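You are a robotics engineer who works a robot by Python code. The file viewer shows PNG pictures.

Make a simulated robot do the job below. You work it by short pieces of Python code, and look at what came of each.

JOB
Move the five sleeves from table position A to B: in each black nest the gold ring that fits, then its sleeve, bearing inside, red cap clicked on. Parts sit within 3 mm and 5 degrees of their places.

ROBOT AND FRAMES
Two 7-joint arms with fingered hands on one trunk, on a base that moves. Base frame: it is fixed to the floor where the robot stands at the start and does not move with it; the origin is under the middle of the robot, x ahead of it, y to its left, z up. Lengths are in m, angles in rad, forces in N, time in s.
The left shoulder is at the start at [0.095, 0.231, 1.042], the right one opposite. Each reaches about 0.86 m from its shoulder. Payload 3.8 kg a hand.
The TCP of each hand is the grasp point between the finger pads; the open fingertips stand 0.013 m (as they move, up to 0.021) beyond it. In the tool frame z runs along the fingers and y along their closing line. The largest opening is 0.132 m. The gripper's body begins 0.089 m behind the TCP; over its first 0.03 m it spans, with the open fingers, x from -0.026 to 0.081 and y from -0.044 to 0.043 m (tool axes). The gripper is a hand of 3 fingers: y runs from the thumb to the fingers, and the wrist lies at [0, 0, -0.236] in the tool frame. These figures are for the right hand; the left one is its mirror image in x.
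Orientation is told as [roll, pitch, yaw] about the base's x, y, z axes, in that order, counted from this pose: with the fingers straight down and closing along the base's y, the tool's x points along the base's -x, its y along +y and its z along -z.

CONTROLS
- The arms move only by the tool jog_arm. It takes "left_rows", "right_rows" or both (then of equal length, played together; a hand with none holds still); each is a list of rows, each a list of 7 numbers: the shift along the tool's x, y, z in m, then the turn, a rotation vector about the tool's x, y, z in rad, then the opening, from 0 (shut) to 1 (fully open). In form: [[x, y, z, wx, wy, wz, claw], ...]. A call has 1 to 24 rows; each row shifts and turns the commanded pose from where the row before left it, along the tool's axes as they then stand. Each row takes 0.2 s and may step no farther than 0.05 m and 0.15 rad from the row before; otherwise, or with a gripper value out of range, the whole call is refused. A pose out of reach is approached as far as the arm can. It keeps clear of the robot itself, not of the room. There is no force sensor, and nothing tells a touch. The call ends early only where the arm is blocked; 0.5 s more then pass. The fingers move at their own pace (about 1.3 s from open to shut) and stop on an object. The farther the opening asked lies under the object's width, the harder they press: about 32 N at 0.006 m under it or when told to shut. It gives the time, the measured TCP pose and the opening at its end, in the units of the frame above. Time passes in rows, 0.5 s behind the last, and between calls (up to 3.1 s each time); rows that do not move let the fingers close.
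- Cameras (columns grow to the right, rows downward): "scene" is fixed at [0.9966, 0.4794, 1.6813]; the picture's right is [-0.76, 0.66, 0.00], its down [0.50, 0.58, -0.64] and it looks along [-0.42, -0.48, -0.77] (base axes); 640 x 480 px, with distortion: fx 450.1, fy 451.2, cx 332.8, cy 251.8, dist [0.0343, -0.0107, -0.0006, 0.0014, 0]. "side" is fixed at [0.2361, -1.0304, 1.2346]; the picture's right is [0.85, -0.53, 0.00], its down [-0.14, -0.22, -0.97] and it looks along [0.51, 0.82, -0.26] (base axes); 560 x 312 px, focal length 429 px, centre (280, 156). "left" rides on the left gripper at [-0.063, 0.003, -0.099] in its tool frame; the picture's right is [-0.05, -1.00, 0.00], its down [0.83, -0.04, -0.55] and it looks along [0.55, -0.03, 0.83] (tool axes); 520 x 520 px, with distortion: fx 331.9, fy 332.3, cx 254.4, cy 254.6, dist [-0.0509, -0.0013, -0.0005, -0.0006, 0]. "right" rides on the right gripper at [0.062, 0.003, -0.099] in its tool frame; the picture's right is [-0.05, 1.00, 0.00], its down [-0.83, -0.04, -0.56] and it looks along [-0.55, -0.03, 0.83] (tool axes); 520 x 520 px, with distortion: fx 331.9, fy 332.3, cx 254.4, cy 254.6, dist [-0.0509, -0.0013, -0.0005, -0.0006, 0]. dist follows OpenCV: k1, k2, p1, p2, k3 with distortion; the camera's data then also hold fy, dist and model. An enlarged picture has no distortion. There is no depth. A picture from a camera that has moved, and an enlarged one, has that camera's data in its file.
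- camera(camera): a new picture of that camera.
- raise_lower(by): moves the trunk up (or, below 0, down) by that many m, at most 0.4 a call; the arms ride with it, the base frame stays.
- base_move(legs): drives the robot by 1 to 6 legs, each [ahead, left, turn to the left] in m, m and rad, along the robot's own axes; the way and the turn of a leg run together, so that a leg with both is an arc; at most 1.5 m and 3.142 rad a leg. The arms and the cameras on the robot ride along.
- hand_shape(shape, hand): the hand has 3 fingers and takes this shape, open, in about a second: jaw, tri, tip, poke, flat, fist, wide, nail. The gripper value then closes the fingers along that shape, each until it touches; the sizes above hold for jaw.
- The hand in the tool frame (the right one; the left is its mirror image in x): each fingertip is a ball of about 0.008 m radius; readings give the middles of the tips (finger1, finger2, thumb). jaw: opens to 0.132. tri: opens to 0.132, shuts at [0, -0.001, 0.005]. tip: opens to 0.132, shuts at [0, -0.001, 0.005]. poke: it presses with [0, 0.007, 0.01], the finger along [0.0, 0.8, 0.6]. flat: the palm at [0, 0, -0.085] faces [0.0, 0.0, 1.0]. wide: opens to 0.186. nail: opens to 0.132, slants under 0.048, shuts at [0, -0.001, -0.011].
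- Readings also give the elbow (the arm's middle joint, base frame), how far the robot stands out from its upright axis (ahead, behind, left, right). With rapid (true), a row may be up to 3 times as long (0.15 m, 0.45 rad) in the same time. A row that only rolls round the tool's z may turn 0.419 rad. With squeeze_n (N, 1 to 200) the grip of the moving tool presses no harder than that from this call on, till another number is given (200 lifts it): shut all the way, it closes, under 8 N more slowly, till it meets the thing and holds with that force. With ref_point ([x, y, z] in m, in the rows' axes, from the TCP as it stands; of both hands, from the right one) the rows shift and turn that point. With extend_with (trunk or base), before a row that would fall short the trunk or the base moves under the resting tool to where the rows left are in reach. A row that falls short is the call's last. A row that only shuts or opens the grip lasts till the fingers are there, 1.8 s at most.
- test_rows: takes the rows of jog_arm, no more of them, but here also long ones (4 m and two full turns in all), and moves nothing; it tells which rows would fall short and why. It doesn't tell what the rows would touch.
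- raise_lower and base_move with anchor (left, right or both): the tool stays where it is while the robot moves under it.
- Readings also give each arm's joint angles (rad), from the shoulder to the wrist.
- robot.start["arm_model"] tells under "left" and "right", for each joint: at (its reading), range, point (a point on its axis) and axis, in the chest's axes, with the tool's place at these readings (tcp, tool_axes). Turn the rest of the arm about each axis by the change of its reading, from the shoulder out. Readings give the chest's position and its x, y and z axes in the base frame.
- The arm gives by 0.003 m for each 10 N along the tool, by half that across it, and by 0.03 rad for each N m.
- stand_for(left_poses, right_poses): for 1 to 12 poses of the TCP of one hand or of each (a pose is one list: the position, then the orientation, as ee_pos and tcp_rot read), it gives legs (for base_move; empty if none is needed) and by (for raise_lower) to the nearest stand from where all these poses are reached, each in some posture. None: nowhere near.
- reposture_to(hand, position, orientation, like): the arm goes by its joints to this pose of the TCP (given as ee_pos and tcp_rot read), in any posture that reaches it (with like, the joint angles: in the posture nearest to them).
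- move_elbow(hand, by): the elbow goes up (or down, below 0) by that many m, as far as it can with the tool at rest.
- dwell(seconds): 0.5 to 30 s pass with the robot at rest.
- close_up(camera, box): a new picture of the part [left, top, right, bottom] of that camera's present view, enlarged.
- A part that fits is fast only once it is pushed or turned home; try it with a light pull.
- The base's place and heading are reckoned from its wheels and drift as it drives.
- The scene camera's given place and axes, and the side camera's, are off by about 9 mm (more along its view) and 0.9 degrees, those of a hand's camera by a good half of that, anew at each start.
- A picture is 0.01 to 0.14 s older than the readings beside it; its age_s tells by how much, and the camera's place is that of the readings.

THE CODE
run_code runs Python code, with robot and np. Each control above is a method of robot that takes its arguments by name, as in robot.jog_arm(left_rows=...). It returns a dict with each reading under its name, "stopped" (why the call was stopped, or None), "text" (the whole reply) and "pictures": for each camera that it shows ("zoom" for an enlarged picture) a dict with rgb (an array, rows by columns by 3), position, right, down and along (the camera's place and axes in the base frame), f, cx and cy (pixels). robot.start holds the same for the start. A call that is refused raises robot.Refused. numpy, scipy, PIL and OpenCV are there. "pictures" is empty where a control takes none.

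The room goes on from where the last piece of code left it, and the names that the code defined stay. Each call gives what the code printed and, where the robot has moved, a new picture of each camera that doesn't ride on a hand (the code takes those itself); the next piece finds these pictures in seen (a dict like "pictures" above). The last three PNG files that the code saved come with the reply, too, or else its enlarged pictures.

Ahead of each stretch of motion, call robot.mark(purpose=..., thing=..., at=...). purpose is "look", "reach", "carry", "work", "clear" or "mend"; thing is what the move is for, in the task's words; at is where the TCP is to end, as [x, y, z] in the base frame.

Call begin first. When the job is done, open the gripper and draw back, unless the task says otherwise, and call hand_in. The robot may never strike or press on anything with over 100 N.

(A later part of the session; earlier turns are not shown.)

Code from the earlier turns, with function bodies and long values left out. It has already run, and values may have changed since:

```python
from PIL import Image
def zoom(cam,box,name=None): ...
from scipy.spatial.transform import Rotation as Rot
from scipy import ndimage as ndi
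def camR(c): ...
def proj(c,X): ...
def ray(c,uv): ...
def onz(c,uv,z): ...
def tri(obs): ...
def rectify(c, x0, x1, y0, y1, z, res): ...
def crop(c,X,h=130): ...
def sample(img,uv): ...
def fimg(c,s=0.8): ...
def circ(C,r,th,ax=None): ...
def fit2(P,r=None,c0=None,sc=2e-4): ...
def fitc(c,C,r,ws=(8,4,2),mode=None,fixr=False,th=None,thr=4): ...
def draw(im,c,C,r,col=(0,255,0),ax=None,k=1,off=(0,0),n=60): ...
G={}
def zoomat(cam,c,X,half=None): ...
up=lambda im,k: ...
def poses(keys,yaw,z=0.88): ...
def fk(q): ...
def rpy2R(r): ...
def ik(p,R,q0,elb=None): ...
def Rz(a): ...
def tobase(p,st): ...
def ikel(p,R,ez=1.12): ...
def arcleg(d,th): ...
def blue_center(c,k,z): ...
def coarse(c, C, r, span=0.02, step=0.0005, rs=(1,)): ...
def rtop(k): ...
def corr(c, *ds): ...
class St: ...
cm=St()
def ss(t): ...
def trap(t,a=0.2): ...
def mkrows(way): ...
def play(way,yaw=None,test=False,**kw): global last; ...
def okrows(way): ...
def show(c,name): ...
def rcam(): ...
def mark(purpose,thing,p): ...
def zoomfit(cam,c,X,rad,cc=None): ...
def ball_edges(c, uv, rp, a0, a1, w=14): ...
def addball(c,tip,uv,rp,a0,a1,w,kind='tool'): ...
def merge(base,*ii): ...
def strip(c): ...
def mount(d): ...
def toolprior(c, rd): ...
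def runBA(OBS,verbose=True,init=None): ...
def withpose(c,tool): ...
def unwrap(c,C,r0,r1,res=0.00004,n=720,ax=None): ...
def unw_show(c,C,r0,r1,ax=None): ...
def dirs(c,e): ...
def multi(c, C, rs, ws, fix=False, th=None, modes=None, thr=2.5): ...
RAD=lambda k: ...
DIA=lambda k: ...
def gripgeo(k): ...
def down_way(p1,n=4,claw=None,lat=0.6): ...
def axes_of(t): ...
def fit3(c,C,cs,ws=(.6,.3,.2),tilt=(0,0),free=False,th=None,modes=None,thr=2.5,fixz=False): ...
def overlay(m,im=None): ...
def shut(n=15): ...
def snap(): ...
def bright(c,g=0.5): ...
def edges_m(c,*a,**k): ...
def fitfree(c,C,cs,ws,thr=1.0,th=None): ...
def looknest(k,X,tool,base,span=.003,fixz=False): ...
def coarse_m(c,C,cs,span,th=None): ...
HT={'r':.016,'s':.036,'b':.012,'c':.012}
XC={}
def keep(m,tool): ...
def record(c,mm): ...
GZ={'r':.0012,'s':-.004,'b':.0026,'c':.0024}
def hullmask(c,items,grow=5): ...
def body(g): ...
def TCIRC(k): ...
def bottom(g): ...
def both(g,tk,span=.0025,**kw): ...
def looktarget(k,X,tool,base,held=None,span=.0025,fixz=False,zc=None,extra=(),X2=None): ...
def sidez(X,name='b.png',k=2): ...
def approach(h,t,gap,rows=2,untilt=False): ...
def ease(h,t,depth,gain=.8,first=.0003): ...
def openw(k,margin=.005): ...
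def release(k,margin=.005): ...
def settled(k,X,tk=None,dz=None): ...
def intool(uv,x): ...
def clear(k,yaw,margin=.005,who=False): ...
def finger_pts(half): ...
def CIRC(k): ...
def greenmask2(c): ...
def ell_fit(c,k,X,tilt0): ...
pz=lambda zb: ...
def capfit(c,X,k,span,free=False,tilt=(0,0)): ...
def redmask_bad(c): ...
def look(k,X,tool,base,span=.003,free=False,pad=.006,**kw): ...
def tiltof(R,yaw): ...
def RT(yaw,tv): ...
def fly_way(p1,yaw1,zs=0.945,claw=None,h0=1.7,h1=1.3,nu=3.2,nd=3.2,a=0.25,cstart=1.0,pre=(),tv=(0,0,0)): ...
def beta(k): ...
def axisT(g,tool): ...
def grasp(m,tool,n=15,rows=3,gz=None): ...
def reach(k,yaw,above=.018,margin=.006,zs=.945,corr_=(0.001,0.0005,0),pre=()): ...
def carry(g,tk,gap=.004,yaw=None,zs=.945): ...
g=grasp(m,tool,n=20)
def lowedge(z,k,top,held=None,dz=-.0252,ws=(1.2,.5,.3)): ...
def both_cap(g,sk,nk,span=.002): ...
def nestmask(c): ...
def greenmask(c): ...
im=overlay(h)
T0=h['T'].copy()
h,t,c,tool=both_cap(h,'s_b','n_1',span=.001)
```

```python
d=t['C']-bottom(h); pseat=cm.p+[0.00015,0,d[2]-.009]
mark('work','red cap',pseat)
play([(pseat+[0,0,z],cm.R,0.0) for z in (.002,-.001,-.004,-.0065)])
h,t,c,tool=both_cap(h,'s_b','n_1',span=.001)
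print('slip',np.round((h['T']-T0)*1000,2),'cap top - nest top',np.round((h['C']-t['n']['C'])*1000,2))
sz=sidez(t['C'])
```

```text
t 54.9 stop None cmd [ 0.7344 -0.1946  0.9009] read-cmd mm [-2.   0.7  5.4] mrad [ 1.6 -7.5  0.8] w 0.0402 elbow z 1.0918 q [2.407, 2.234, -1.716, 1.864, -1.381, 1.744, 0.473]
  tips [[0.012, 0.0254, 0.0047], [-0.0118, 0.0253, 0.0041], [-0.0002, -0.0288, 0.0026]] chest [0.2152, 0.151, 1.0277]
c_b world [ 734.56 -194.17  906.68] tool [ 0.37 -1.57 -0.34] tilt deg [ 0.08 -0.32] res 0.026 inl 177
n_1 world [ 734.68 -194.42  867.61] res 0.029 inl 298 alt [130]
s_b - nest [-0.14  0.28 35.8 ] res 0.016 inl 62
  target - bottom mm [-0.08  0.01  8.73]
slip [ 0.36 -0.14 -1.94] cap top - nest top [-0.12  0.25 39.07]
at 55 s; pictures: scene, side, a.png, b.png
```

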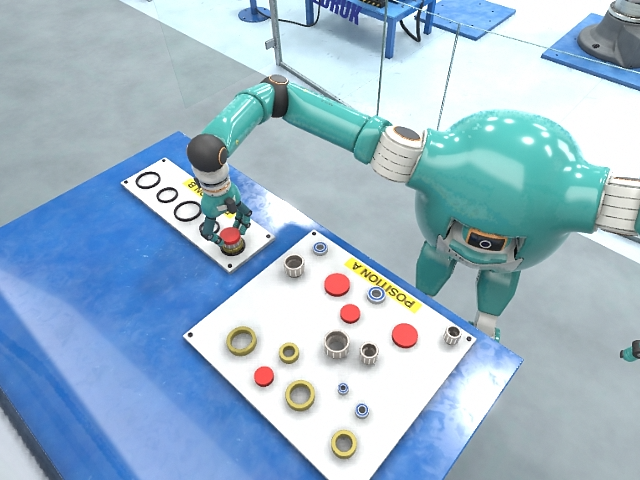

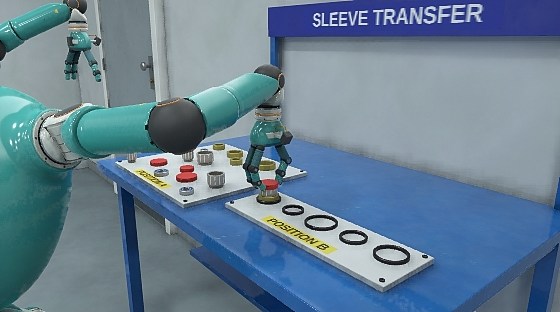

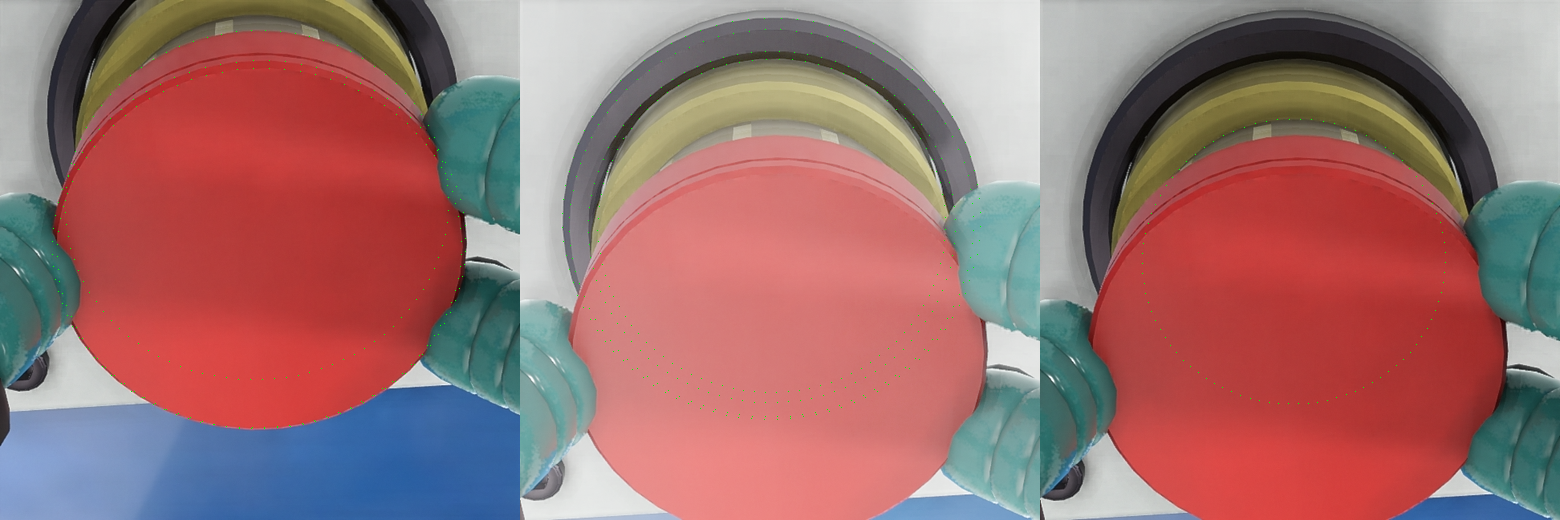

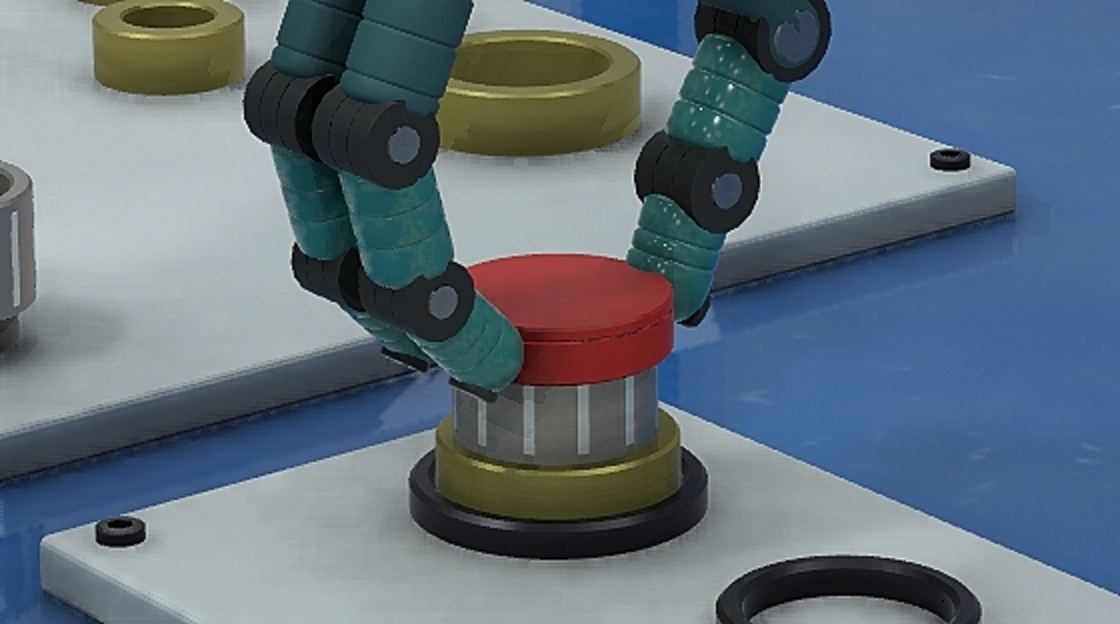

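```python
base_side=sz
mark('work','red cap',pseat+[0,0,.0015])
play([(pseat+[0,0,z],cm.R,0.0) for z in (-.002,.0018)])
h,t,c,tool=both_cap(h,'s_b','n_1',span=.001)
print('slip',np.round((h['T']-T0)*1000,2),'cap top - nest top',np.round((h['C']-t['n']['C'])*1000,2))
sz=sidez(t['C'])
```

```text
t 55.6 stop None cmd [ 0.7344 -0.1946  0.9092] read-cmd mm [-1.  -0.6  0.2] mrad [ 0.9 -1.6  1.8] w 0.0402 elbow z 1.0929 q [2.403, 2.232, -1.703, 1.859, -1.374, 1.754, 0.473]
  tips [[0.012, 0.0254, 0.0047], [-0.0124, 0.0252, 0.0053], [-0.0002, -0.0288, 0.0026]] chest [0.2163, 0.1501, 1.0275]
c_b world [ 735.02 -195.29  907.8 ] tool [ 0.2  -1.5   1.34] tilt deg [ 0.2  -0.19] res 0.030 inl 180
n_1 world [ 735.18 -195.46  867.96] res 0.029 inl 300 alt [121]
s_b - nest [-0.2   0.44 35.8 ] res 0.008 inl 62
  target - bottom mm [-0.08  0.22  7.96]
slip [ 0.19 -0.07 -0.27] cap top - nest top [-0.16  0.17 39.84]
at 56 s; pictures: scene, side, a.png, b.png
```

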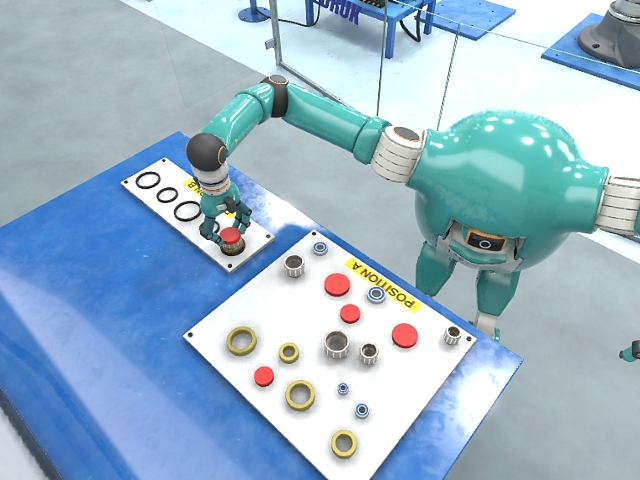

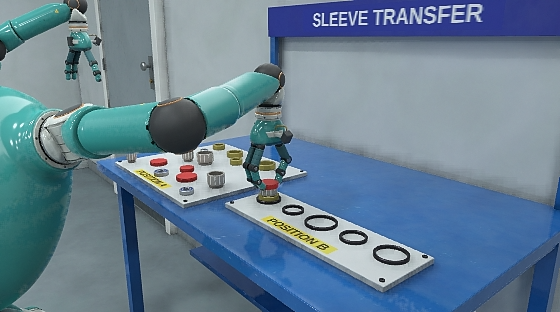

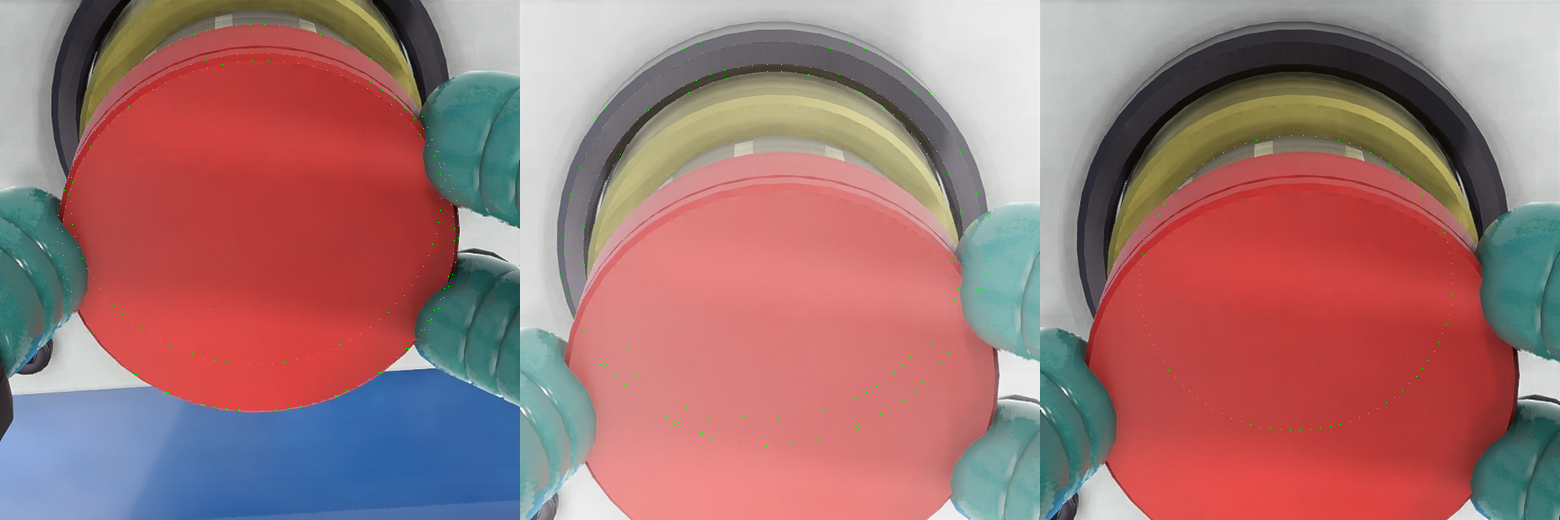

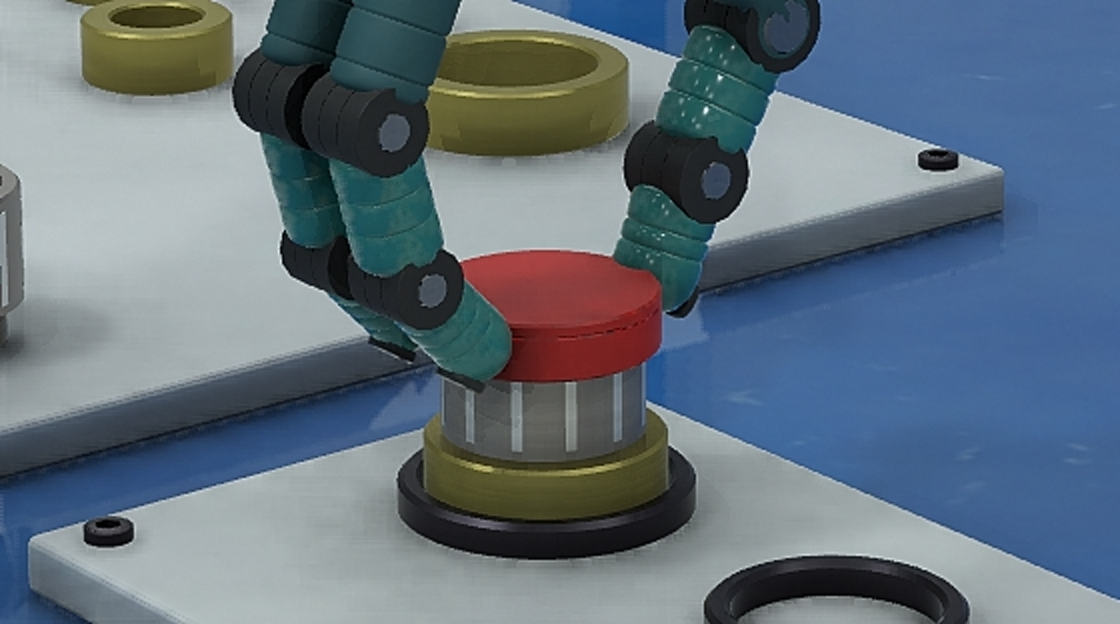

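```python
mark('work','red cap',pseat+[0,0,.0048])
play([(pseat+[0,0,.0048],cm.R,0.0)])
h,t,c,tool=both_cap(h,'s_b','n_1',span=.001)
print('slip',np.round((h['T']-T0)*1000,2),'cap top - nest top',np.round((h['C']-t['n']['C'])*1000,2))
sz=sidez(t['C'])
```

```text
t 56.2 stop None cmd [ 0.7344 -0.1946  0.9122] read-cmd mm [-1.  -0.5  1.1] mrad [ 0.9 -1.6  1.8] w 0.0401 elbow z 1.0892 q [2.405, 2.231, -1.695, 1.855, -1.372, 1.765, 0.471]
  tips [[0.012, 0.0254, 0.0047], [-0.0124, 0.0252, 0.0053], [-0.0002, -0.0288, 0.0026]] chest [0.2162, 0.1501, 1.0276]
c_b world [ 735.27 -195.06  911.51] tool [ 0.26 -1.45  1.34] tilt deg [ 0.65 -0.2 ] res 0.027 inl 185
n_1 world [ 735.52 -194.93  868.15] res 0.022 inl 305 alt [105]
s_b - nest [-0.25  1.2  35.8 ] res 0.020 inl 57
  target - bottom mm [-0.04  1.19  4.44]
slip [ 0.25 -0.02 -0.26] cap top - nest top [-0.25 -0.13 43.36]
at 58 s; pictures: scene, side, a.png, b.png
```

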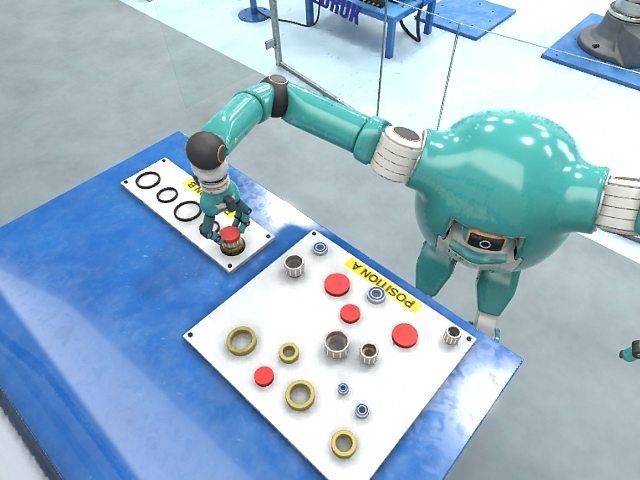

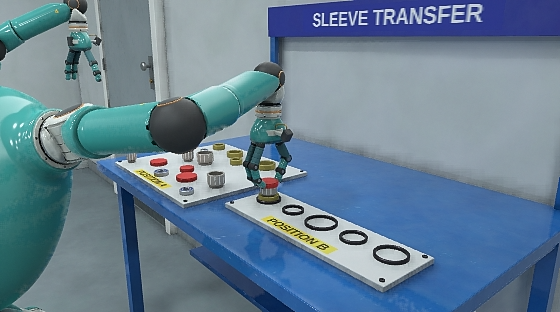

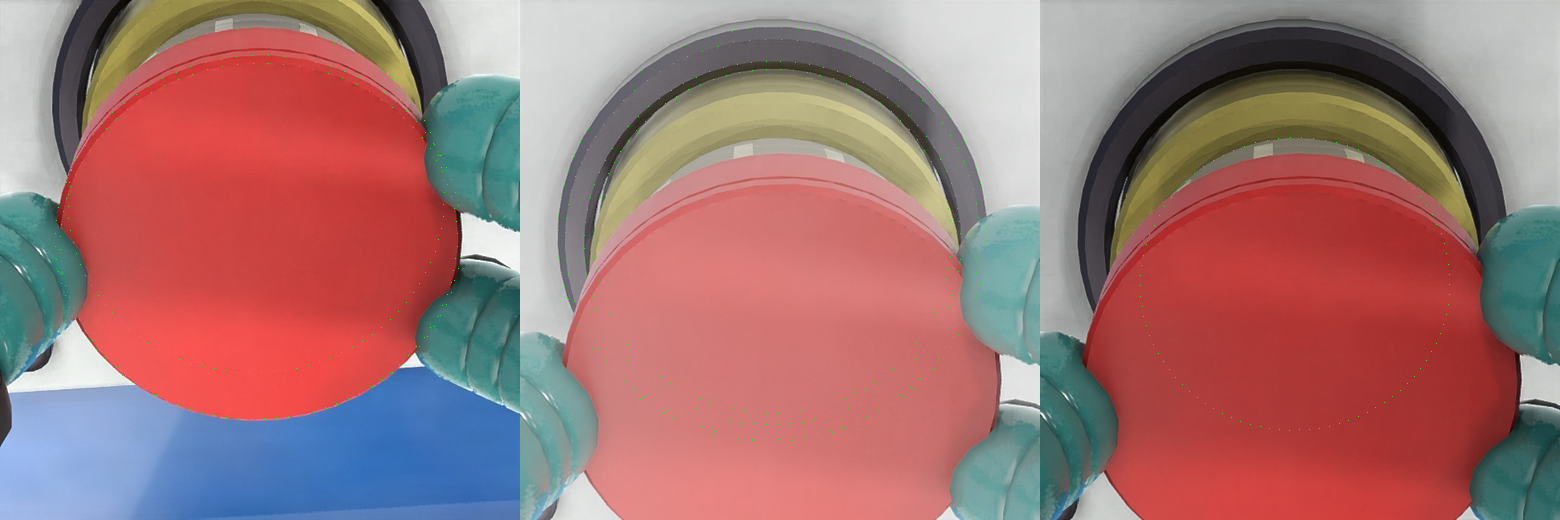

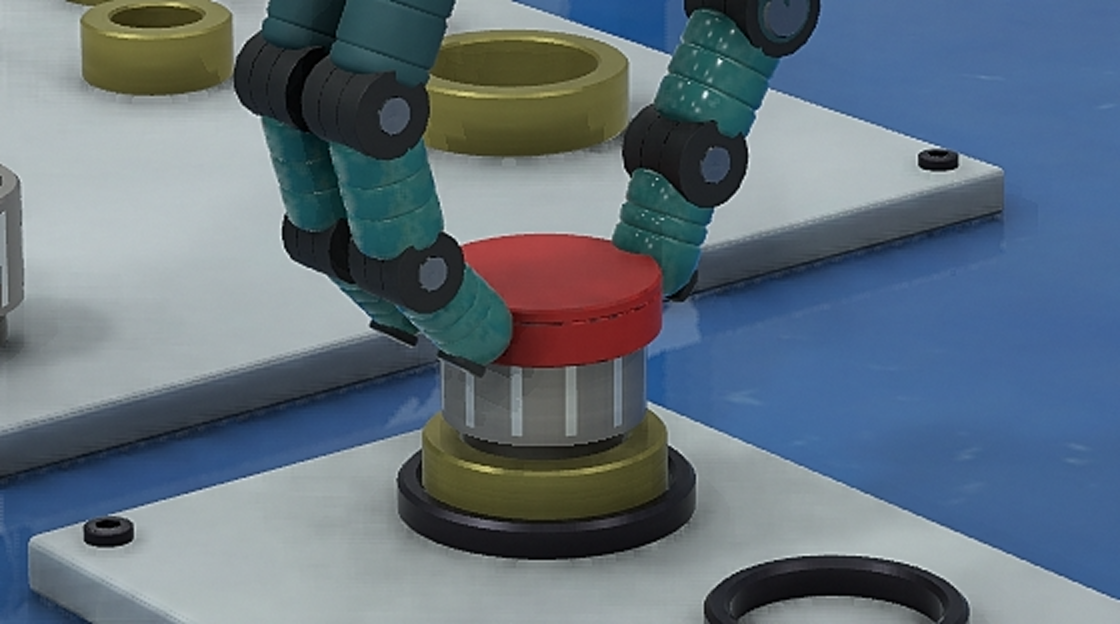

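```python
def finish_cap(k,sk,nk,dz):
    mark('carry','sleeve with its red cap',cm.p-[0,0,dz])
    play([(cm.p-[0,0,dz*.6],cm.R,0.0),(cm.p-[0,0,dz],cm.R,0.0)])
    release(k)
    c,tool=snap(); X=tool[0]+XC[sk]-cm.p
    s=look(k,X+[0,0,.003],tool,c,free=True,span=.001)
    n=looktarget(nk,X-[0,0,.0358],tool,c,held=s,span=.002,extra=[[(X,RAD(sk)+.002,None),(X-[0,0,.026],RAD(sk)+.001,None)]])
    print('cap top - nest top',np.round((s['C']-n['C'])*1000,2)); sidez(X); return s,n
s,n=finish_cap('c_b','s_b','n_1',.0045)
if abs((s['C']-n['C'])[2]-.039)<.0007:
    m,c,tool=reach('r_b',np.radians(-225),zs=.95)
```

```text
t 58.9 stop None cmd [ 0.7344 -0.1946  0.9077] read-cmd mm [-2.1 -1.5  0.1] mrad [ 0.9 -1.6  1.8] w 0.0393 elbow z 1.0932 q [2.396, 2.234, -1.702, 1.861, -1.374, 1.749, 0.469]
  tips [[0.012, 0.0254, 0.0047], [-0.0124, 0.0252, 0.0053], [-0.0002, -0.0288, 0.0026]] chest [0.2161, 0.1503, 1.0277]
t 60.0 stop None cmd [ 0.7344 -0.1946  0.9077] read-cmd mm [-2.7 -0.3  0.1] mrad [ 0.9 -1.6  1.8] w 0.0558 elbow z 1.0932 q [2.396, 2.236, -1.703, 1.862, -1.375, 1.749, 0.469]
  tips [[0.0114, 0.035, 0.0048], [-0.0116, 0.0349, 0.0043], [-0.0003, -0.0369, 0.004]] chest [0.2162, 0.1502, 1.0276]
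c_b world [ 734.16 -195.13  906.99] tool [-0.12 -1.94  0.32] tilt deg [ 0.02 -0.02] res 0.029 inl 221
n_1 world [ 734.45 -194.63  867.6 ] res 0.029 inl 316 alt [94]
cap top - nest top [-0.28 -0.5  39.38]
t 62.9 stop None cmd [0.8028 0.1195 0.8963] read-cmd mm [-0.  -1.2  0.9] mrad [-1.1 -3.1 -6.2] w 0.0496 elbow z 1.1333 q [2.309, 1.381, -1.63, 1.578, -1.255, 1.566, 0.36]
  tips [[0.0122, 0.032, 0.0048], [-0.0121, 0.0329, 0.0049], [0.0004, -0.0338, 0.0041]] chest [0.2157, 0.1505, 1.0245]
r_b world [802.93 119.29 878.39] tool [-0.66 -1.14 18.82] tilt deg [0. 0.] res 0.002 inl 215
  map err [1.1  0.33 1.1 ] cmd-frame err [1.04 1.44 0.16]
at 63 s; pictures: scene, side, b.png, a.png
```

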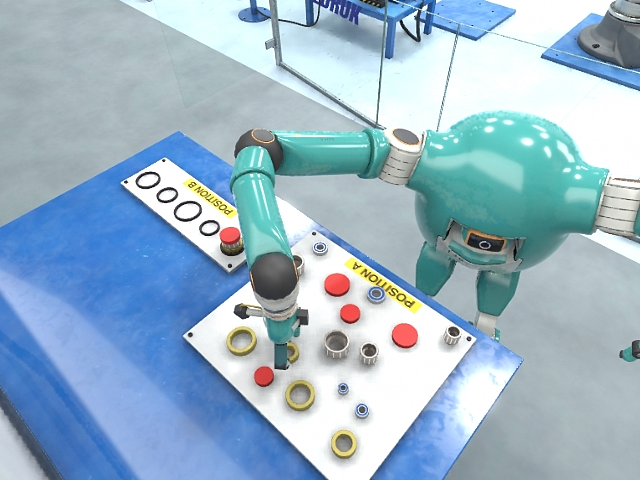

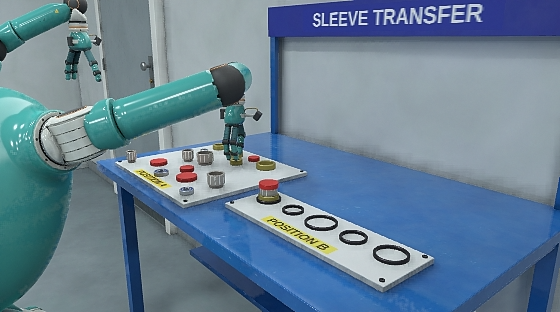

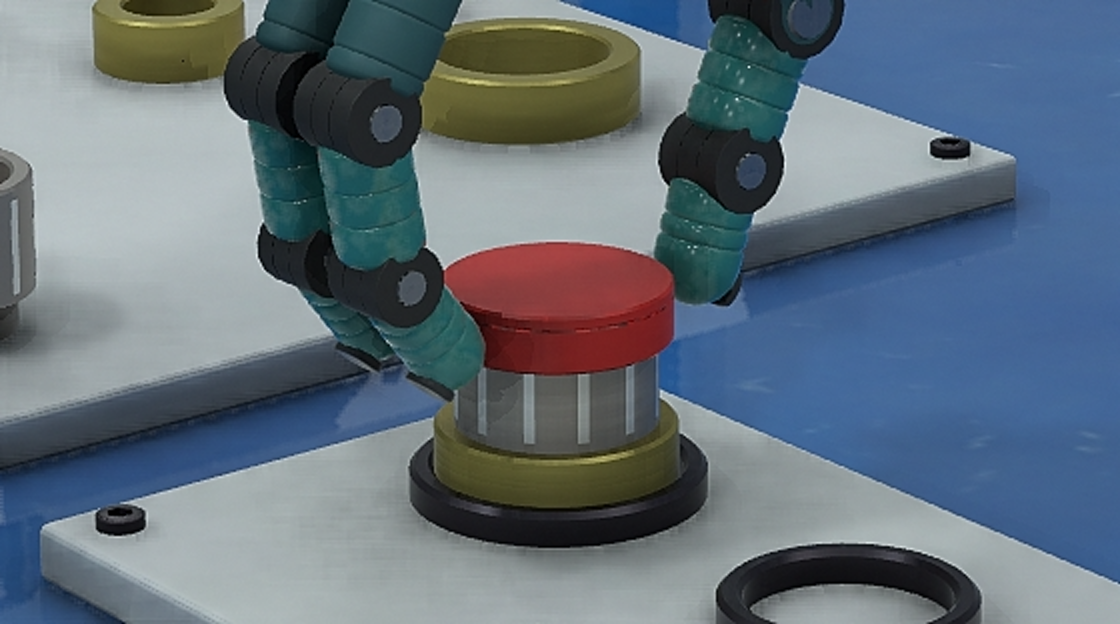

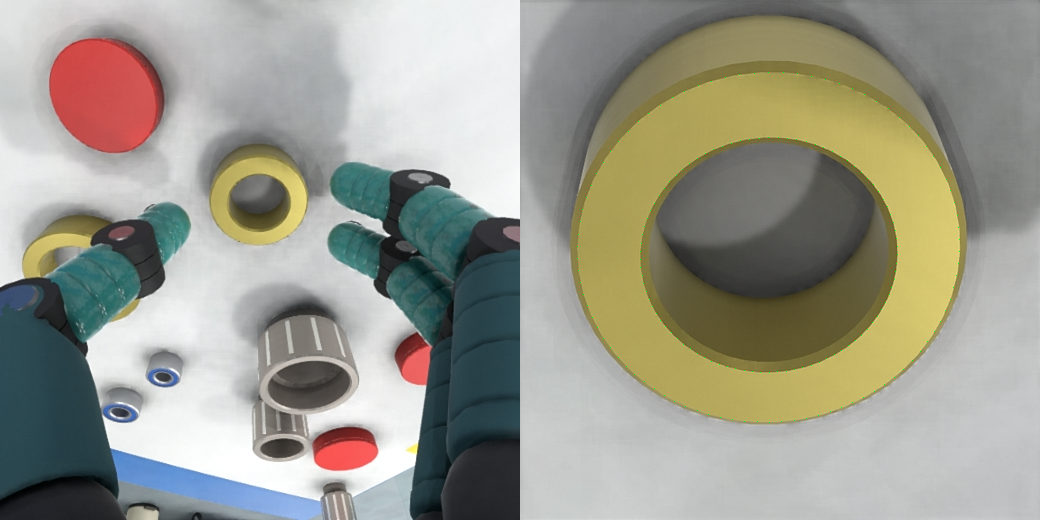

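```python
dn=XC['n_1']-G['n_1']['C']; print(dn)
for k in ('n_2','n_3','n_4','n_5'): XC[k]=G[k]['C']+dn
def both(g,tk,span=.0025,nk=None,dzn=None,**kw):
    c,tool=snap(); h=axisT(look(g['k'],tool[0]+tool[1]@g['T'],tool,c,free=True,span=.0015),tool)
    X=tool[0]+XC[tk]-cm.p; X2=None
    if nk:
        ex=[[(X,RAD(tk)+.001,None),(X-[0,0,.026],RAD(tk)+.001,None)]] if tk[0]=='s' else []
        n=looktarget(nk,X-[0,0,dzn],tool,c,held=h,span=span,extra=ex); X=X2=n['C']+[0,0,dzn]; span=.001
    t=looktarget(tk,X,tool,c,held=h,span=span,X2=X2,**kw)
    if nk: print('  target - nest',np.round((t['C']-n['C'])*1000,2)); t['n']=n
    print('  target - bottom mm',np.round((t['C']-bottom(h))*1000,2)); keep(t,tool)
    Image.fromarray(np.hstack([c['rgb'],overlay(h),overlay(t)])).save('a.png'); return h,t,c,tool
g=grasp(m,tool,n=12)
assert g['inl']>120 and np.degrees(np.linalg.norm(g['tilt']))<2
carry(g,'n_2',gap=.004,zs=.95)
h,t,c,tool=both(g,'n_2',span=.003)
```

```text
[ 0.0014 -0.0001  0.0001]
t 65.1 stop None cmd [0.8029 0.1204 0.8784] read-cmd mm [-1.1  0.1 -0.8] mrad [ 0.3 -1.7 -6.2] w 0.0334 elbow z 1.1275 q [2.276, 1.379, -1.635, 1.595, -1.271, 1.527, 0.368]
  tips [[0.0119, 0.0232, 0.0055], [-0.0115, 0.0221, 0.0049], [-0.0001, -0.0258, 0.0034]] chest [0.2159, 0.1505, 1.0244]
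r_b world [802.89 120.29 877.12] tool [ 0.51 -0.66  0.45] tilt deg [0.17 0.25] res 0.004 inl 174
t 68.5 stop None cmd [ 0.7477 -0.2821  0.8881] read-cmd mm [-1.9 -1.1 -0.1] mrad [2.4 0.6 0.7] w 0.0325 elbow z 1.1014 q [2.182, 2.29, -1.649, 1.637, -1.353, 1.649, 0.157]
  tips [[0.0119, 0.0232, 0.0055], [-0.0115, 0.0221, 0.0049], [-0.0001, -0.0258, 0.0034]] chest [0.2153, 0.15, 1.0234]
r_b world [ 746.65 -284.25  886.84] tool [ 0.91 -0.84  0.59] tilt deg [0.22 0.28] res 0.017 inl 174
n_2 world [ 746.97 -282.38  867.27] res 0.016 inl 226 alt [118]
  target - bottom mm [ 0.4   1.81 -3.57]
at 68 s; pictures: scene, side, a.png
```

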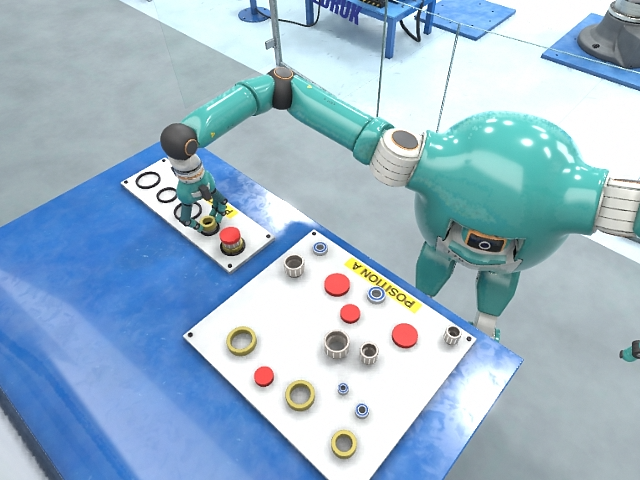

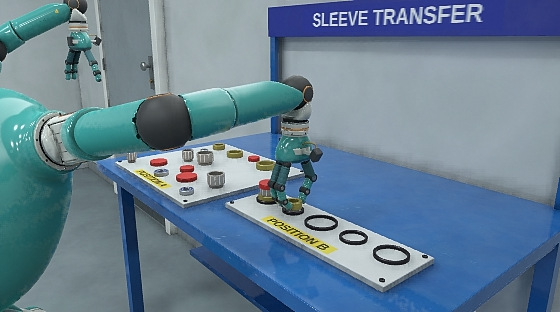

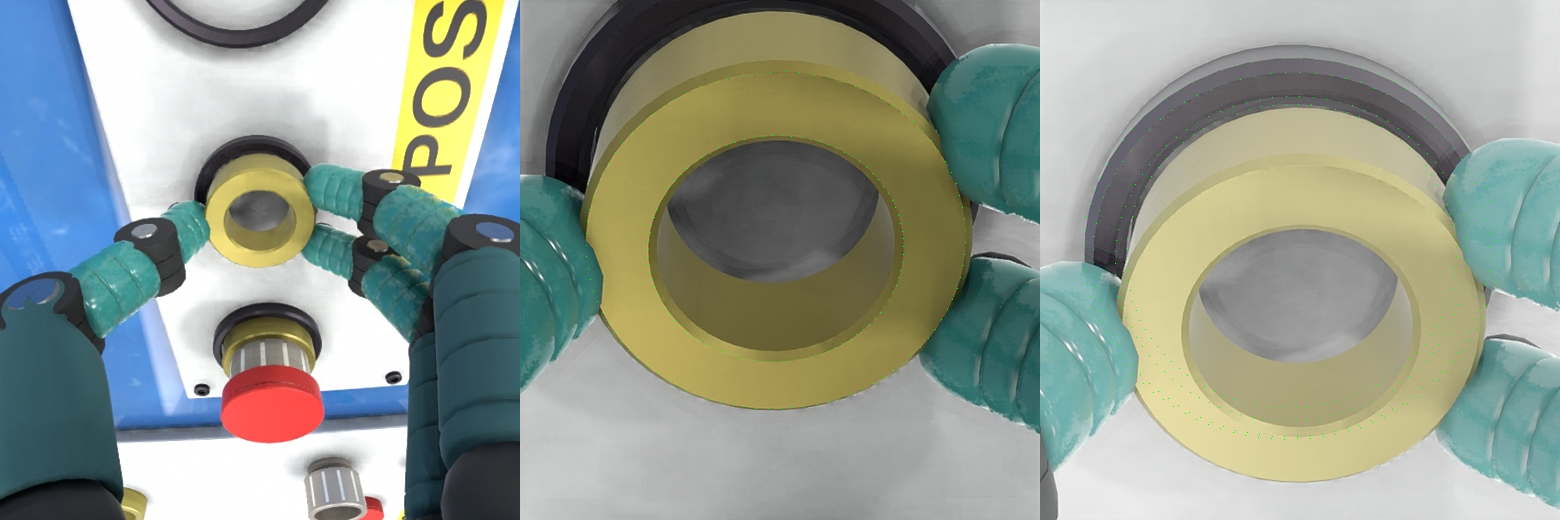

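```python
def approach(h,t,gap,rows=2,untilt=None):
    d=t['C']+[0,0,gap]-bottom(h); l=np.linalg.norm(d[:2])
    d[:2]*=max(l-.0002,.6*l)/max(l,1e-9)          # the arm overshoots small side steps by about 0.2 mm
    if untilt is None: untilt=np.degrees(np.linalg.norm(h['tilt']))>.8
    if not untilt: return play(down_way(cm.p+d,rows,lat=0.5))
    rows=max(rows,3); Q=Rot.from_rotvec([-h['tilt'][0],-h['tilt'][1],0]); lever=cm.R@(h['T']-h['aT']*HT[h['k'][0]])
    way=[]
    for (p,R,cl),s in zip(down_way(cm.p+d,rows,lat=0.5),np.arange(1,rows+1)/rows):
        Qs=Rot.from_rotvec(Q.as_rotvec()*ss(s/.5)).as_matrix(); way.append((p+lever-Qs@lever,Qs@R,cl))
    return play(way)
def lat(h,t): return np.linalg.norm((t['C']-bottom(h))[:2])
def ease(h,t,depth,gain=.65):
    d=t['C']-bottom(h); dz=d[2]-depth; way=[]
    p1=cm.p+np.r_[d[:2]*gain,0]; p2=p1+[0,0,dz]
    if np.linalg.norm(d[:2])>.0002: way=[(p1+[0,0,min(0,d[2]+.0003)],cm.R,cm.claw)]
    n=max(1,int(np.ceil(abs(dz)/.004)))
    return play(way+[(p1+(p2-p1)*i/n,cm.R,cm.claw) for i in range(1,n+1)])
def place_ring(h,t,k,nk):
    if lat(h,t)>.0003:
        approach(h,t,.0003); h,t,c,tool=both(h,nk,span=.001)
    if lat(h,t)>.0007 or t['inl']<150: print('NOT CENTRED'); return h,t,False
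    T0=h['T'].copy(); ease(h,t,.0025); h,t,c,tool=both(h,nk,span=.001); print('  slip',np.round((h['T']-T0)*1000,2))
    if (t['C']-bottom(h))[2]<.0012 or abs(h['T']-T0).max()>.0006: print('NOT IN'); return h,t,False
    release(k); s,c,tool=settled(k,t['C']+[0,0,.0098],nk,.0098); return s,t,abs(XC[k][2]-XC[nk][2]-.0098)<.0006
h,t,ok=place_ring(h,t,'r_b','n_2'); print(ok)
```

```text
t 69.3 stop None cmd [ 0.7481 -0.2805  0.8849] read-cmd mm [-1.3 -0.5  0.8] mrad [ 3.6 -0.3  3.7] w 0.0325 elbow z 1.1026 q [2.178, 2.288, -1.655, 1.644, -1.353, 1.639, 0.164]
  tips [[0.0119, 0.0232, 0.0055], [-0.0115, 0.0221, 0.0049], [-0.0001, -0.0258, 0.0034]] chest [0.2152, 0.15, 1.0234]
r_b world [ 747.34 -282.37  884.45] tool [ 0.9  -0.83  0.59] tilt deg [0.25 0.17] res 0.008 inl 176
n_2 world [ 747.19 -282.56  867.44] res 0.015 inl 290 alt [94]
  target - bottom mm [-0.11 -0.27 -1.02]
t 70.0 stop None cmd [ 0.748  -0.2807  0.8814] read-cmd mm [-2.5 -0.5  1.5] mrad [ 2.7 -1.4 -0.3] w 0.0325 elbow z 1.1026 q [2.176, 2.288, -1.66, 1.646, -1.353, 1.63, 0.162]
  tips [[0.0119, 0.0232, 0.0055], [-0.0115, 0.0221, 0.0049], [0.0, -0.0242, 0.0033]] chest [0.2152, 0.15, 1.0234]
r_b world [ 746.99 -282.23  882.42] tool [ 1.02 -0.76  0.44] tilt deg [ 0.91 -0.01] res 0.007 inl 176
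n_2 world [ 746.58 -282.13  867.7 ] res 0.015 inl 256 alt [87]
  target - bottom mm [-0.41 -0.16  1.28]
  slip [ 0.12  0.07 -0.15]
t 71.3 stop None cmd [ 0.748  -0.2807  0.8814] read-cmd mm [-2.6 -0.3  1.6] mrad [ 0.6 -0.7  1.7] w 0.0471 elbow z 1.1026 q [2.176, 2.288, -1.66, 1.646, -1.353, 1.63, 0.162]
  tips [[0.0123, 0.0303, 0.0047], [-0.0124, 0.0313, 0.0053], [-0.0003, -0.0323, 0.0041]] chest [0.2152, 0.1501, 1.0234]
r_b world [ 746.77 -282.91  877.63] tool [ 1.76 -0.68  5.33] tilt deg [-0.1  -0.03] res 0.016 inl 185
n_2 world [ 746.58 -282.14  867.82] res 0.016 inl 319 alt [86]
  part top - target top mm [ 0.19 -0.77  9.81]
True
at 71 s; pictures: scene, side, a.png
```

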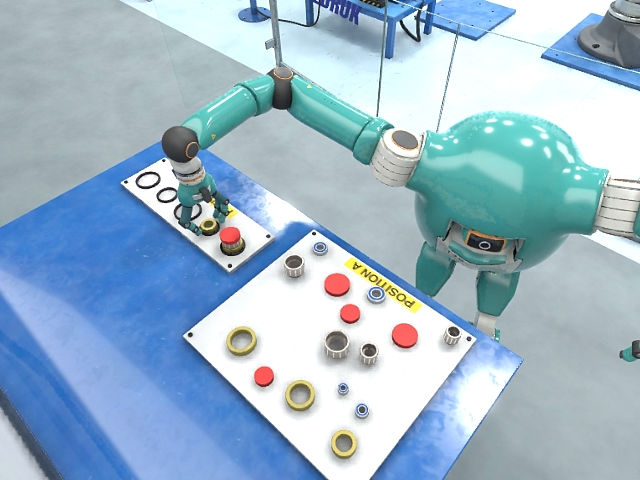

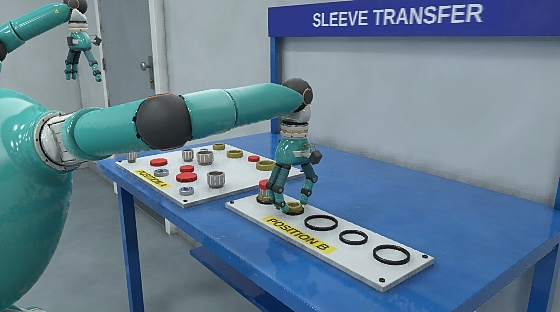

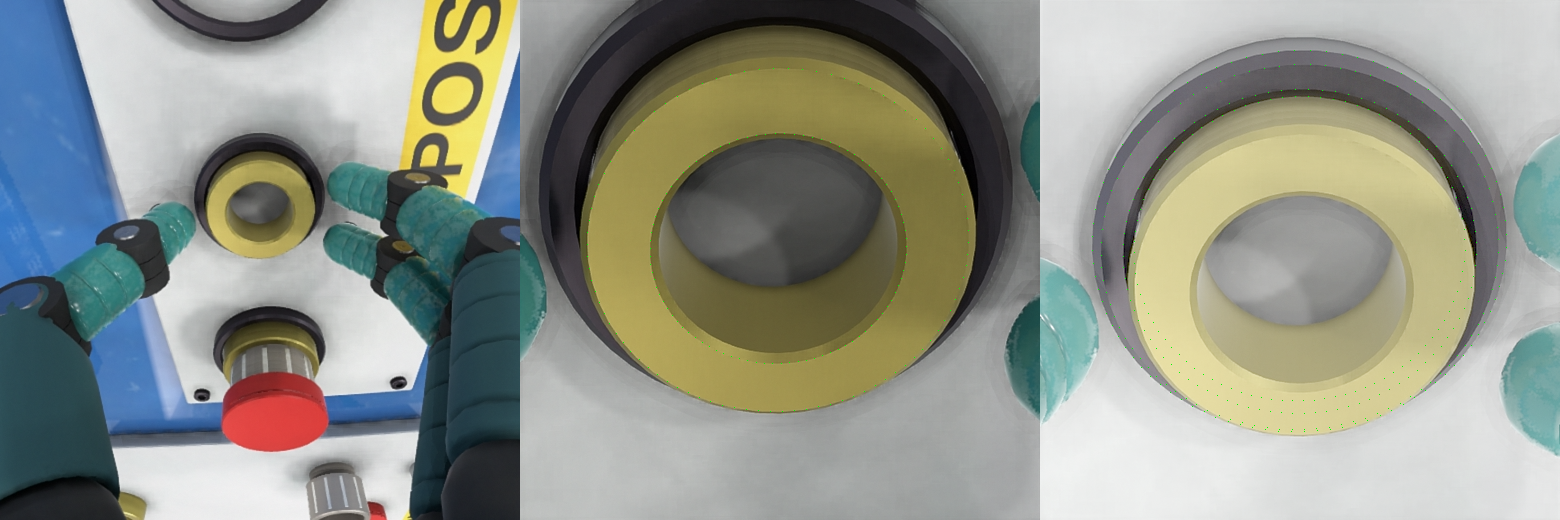

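```python
GZ.update(r=.0018,b=.0032,c=.0026)
m,c,tool=reach('s_e',np.radians(-235),above=.02,zs=.95)
assert m['inl']>120
g=grasp(m,tool,n=12)
assert g['inl']>120 and np.degrees(np.linalg.norm(g['tilt']))<2.5
carry(g,'r_b',gap=.004,zs=.965)
h,t,c,tool=both(g,'r_b',nk='n_2',dzn=.0098)
sz=sidez(t['C']+[0,0,.015])
```

```text
t 76.0 stop None cmd [0.5345 0.3055 0.9134] read-cmd mm [-0.8 -1.7 -1. ] mrad [ 2.2  2.  -4.7] w 0.0409 elbow z 1.1405 q [2.347, 0.845, -1.328, 1.93, -1.201, 1.574, 1.48]
  tips [[0.0124, 0.0288, 0.0046], [-0.0114, 0.0282, 0.0046], [-0.0001, -0.0304, 0.004]] chest [0.2162, 0.1486, 1.025]
s_e world [534.19 306.29 896.48] tool [-1.19 -2.01 15.96] tilt deg [0. 0.] res 0.011 inl 211
  map err [ 0.71  1.27 -0.93] cmd-frame err [ 1.54  2.37 -0.01]
t 78.2 stop None cmd [0.5349 0.3073 0.8934] read-cmd mm [-1.1 -0.2 -0.2] mrad [ 2.2  2.  -4.7] w 0.0221 elbow z 1.1274 q [2.316, 0.829, -1.349, 1.941, -1.243, 1.546, 1.489]
  tips [[0.0118, 0.0194, 0.0045], [-0.0116, 0.0191, 0.0052], [0.0006, -0.0198, 0.0038]] chest [0.2162, 0.1487, 1.025]
s_e world [533.61 305.46 897.34] tool [ 1.5   1.03 -4.01] tilt deg [ 0.3  -0.74] res 0.013 inl 194
t 82.8 stop None cmd [ 0.7495 -0.2807  0.912 ] read-cmd mm [-0.7  0.1  0.8] mrad [ 1.3  2.3 -1.1] w 0.0224 elbow z 1.1211 q [2.026, 2.255, -1.499, 1.576, -1.281, 1.686, 0.138]
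  tips [[0.0118, 0.0194, 0.0045], [-0.0114, 0.0184, 0.0053], [0.0006, -0.0198, 0.0038]] chest [0.2161, 0.1486, 1.0253]
s_e world [ 748.84 -282.61  916.04] tool [ 1.79  0.76 -4.29] tilt deg [1.41 0.58] res 0.012 inl 194
n_2 world [ 747.56 -281.78  867.21] res 0.015 inl 307 alt [112]
r_b world [ 747.77 -282.58  877.28] res 0.022 inl 248 alt [117]
  target - nest [ 0.21 -0.8  10.07]
  target - bottom mm [-0.7  -0.85 -2.78]
at 83 s; pictures: scene, side, a.png, b.png
```

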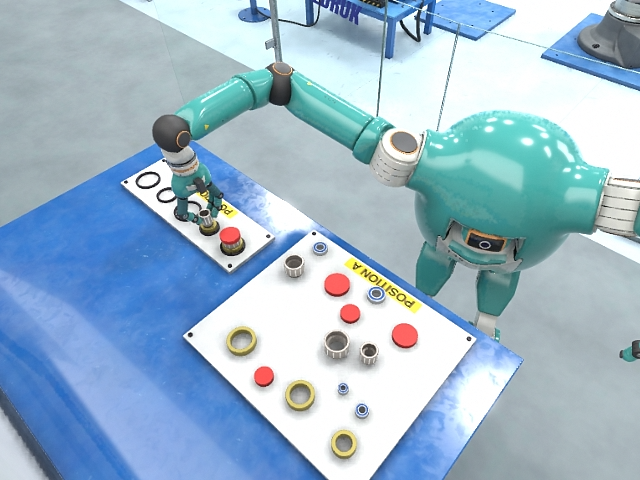

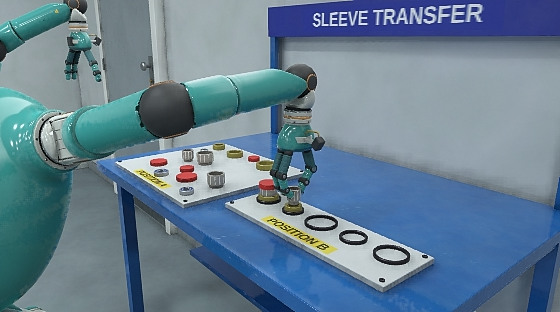

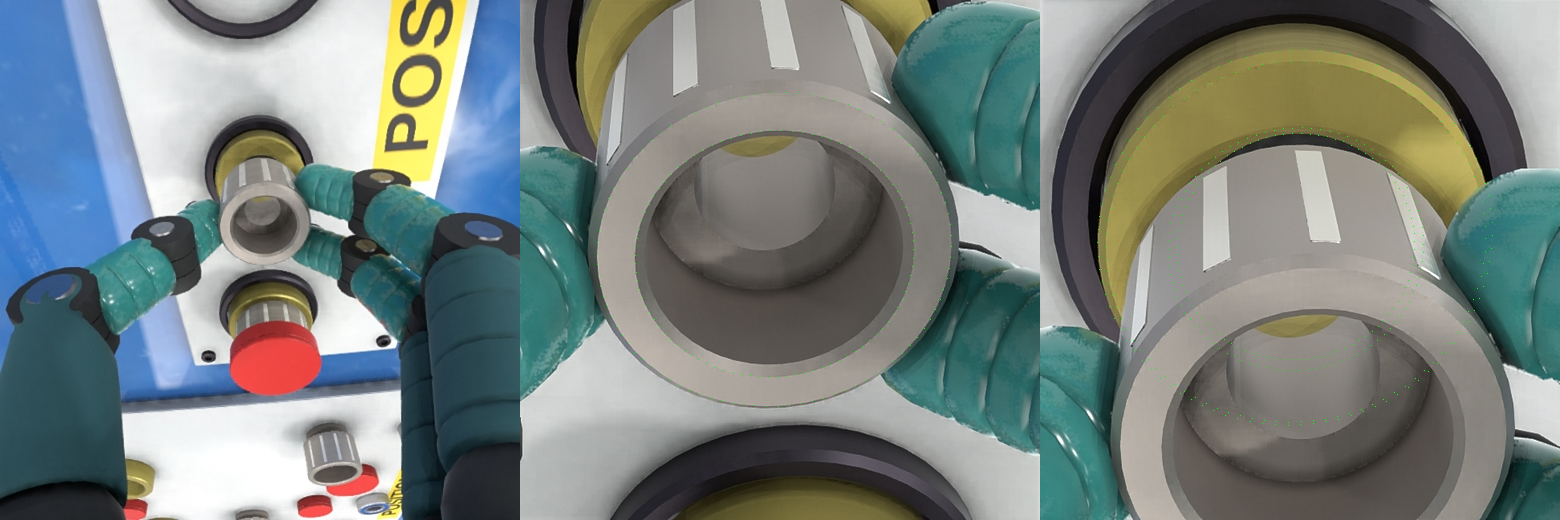

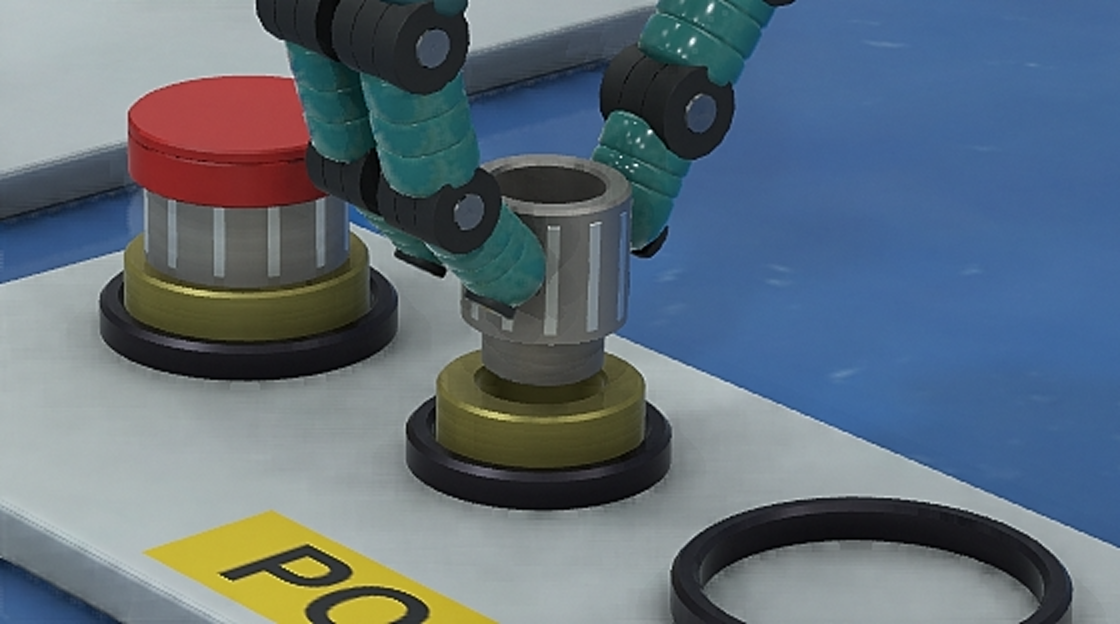

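```python
def place_sleeve(h,t,k,rk,nk):
    if lat(h,t)>.0003 or np.degrees(np.linalg.norm(h['tilt']))>1.2:
        approach(h,t,.0003); h,t,c,tool=both(h,rk,span=.001,nk=nk,dzn=.0098)
    if lat(h,t)>.0007 or t['inl']<110: print('NOT CENTRED'); return h,t,False
    T0=h['T'].copy(); ease(h,t,.003); h,t,c,tool=both(h,rk,span=.001,nk=nk,dzn=.0098); print('  slip',np.round((h['T']-T0)*1000,2))
    d=t['n']['C']+[0,0,.0098]-bottom(h)
    if d[2]<.0018 or abs(h['T']-T0).max()>.0007: print('NOT IN'); return h,t,False
    play(down_way(cm.p+[0,0,d[2]-.0096],2))
    release(k); s,c,tool=settled(k,t['n']['C']+[0,0,.0358],nk,.0358); return s,t,abs(XC[k][2]-XC[nk][2]-.0358)<.0007
h,t,ok=place_sleeve(h,t,'s_e','r_b','n_2'); print(ok)
sz=sidez(t['C']+[0,0,.015])
```

```text
t 83.9 stop None cmd [ 0.7486 -0.2807  0.9095] read-cmd mm [-1.6 -0.  -0.7] mrad [ 5.   1.7 -1.1] w 0.0224 elbow z 1.1199 q [2.021, 2.265, -1.497, 1.607, -1.299, 1.67, 0.155]
  tips [[0.0118, 0.0194, 0.0045], [-0.0114, 0.0184, 0.0053], [0.0006, -0.0198, 0.0038]] chest [0.2161, 0.1486, 1.0253]
s_e world [ 746.77 -282.51  913.33] tool [ 1.8   0.76 -4.3 ] tilt deg [ 0.1  -0.08] res 0.012 inl 203
n_2 world [ 746.79 -281.71  866.83] res 0.017 inl 292 alt [92]
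r_b world [ 746.99 -282.51  876.9 ] res 0.022 inl 188 alt [118]
  target - nest [ 0.2  -0.8  10.07]
  target - bottom mm [ 0.18 -0.07 -0.44]
t 84.4 stop None cmd [ 0.7487 -0.2807  0.906 ] read-cmd mm [-0.5 -0.7  0.2] mrad [ 5.   1.7 -1.1] w 0.0224 elbow z 1.1199 q [2.018, 2.265, -1.506, 1.611, -1.299, 1.658, 0.155]
  tips [[0.0118, 0.0194, 0.0045], [-0.0114, 0.0184, 0.0053], [0.0006, -0.0198, 0.0038]] chest [0.2162, 0.1486, 1.0253]
s_e world [ 747.16 -282.8   910.34] tool [ 1.8   0.76 -4.3 ] tilt deg [ 0.12 -0.1 ] res 0.013 inl 204
n_2 world [ 746.89 -282.03  867.25] res 0.015 inl 281 alt [122]
r_b world [ 747.09 -282.82  877.25] res 0.020 inl 176 alt [84]
  target - nest [ 0.2  -0.79  9.99]
  target - bottom mm [-0.13 -0.1   2.9 ]
  slip [ 0.    0.   -0.01]
t 85.1 stop None cmd [ 0.7487 -0.2807  0.8991] read-cmd mm [-1.8  0.1  0.4] mrad [ 5.   1.7 -1.1] w 0.0224 elbow z 1.1199 q [2.009, 2.267, -1.522, 1.62, -1.297, 1.635, 0.157]
  tips [[0.0118, 0.0194, 0.0045], [-0.0114, 0.0184, 0.0053], [0.0006, -0.0198, 0.0038]] chest [0.2161, 0.1486, 1.0253]
t 86.3 stop None cmd [ 0.7487 -0.2807  0.8991] read-cmd mm [-1.9  0.   0.8] mrad [ 3.1  0.5 -3. ] w 0.0387 elbow z 1.1199 q [2.011, 2.267, -1.522, 1.62, -1.297, 1.635, 0.157]
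  tips [[0.0119, 0.0282, 0.0058], [-0.0124, 0.027, 0.005], [0.0008, -0.0299, 0.0039]] chest [0.2161, 0.1486, 1.0253]
s_e world [ 746.99 -283.11  903.85] tool [ 1.82  0.62 -4.05] tilt deg [0.03 0.01] res 0.011 inl 199
n_2 world [ 746.72 -282.39  867.86] res 0.016 inl 346 alt [105]
  part top - target top mm [ 0.27 -0.72 35.99]
True
at 86 s; pictures: scene, side, a.png, b.png
```

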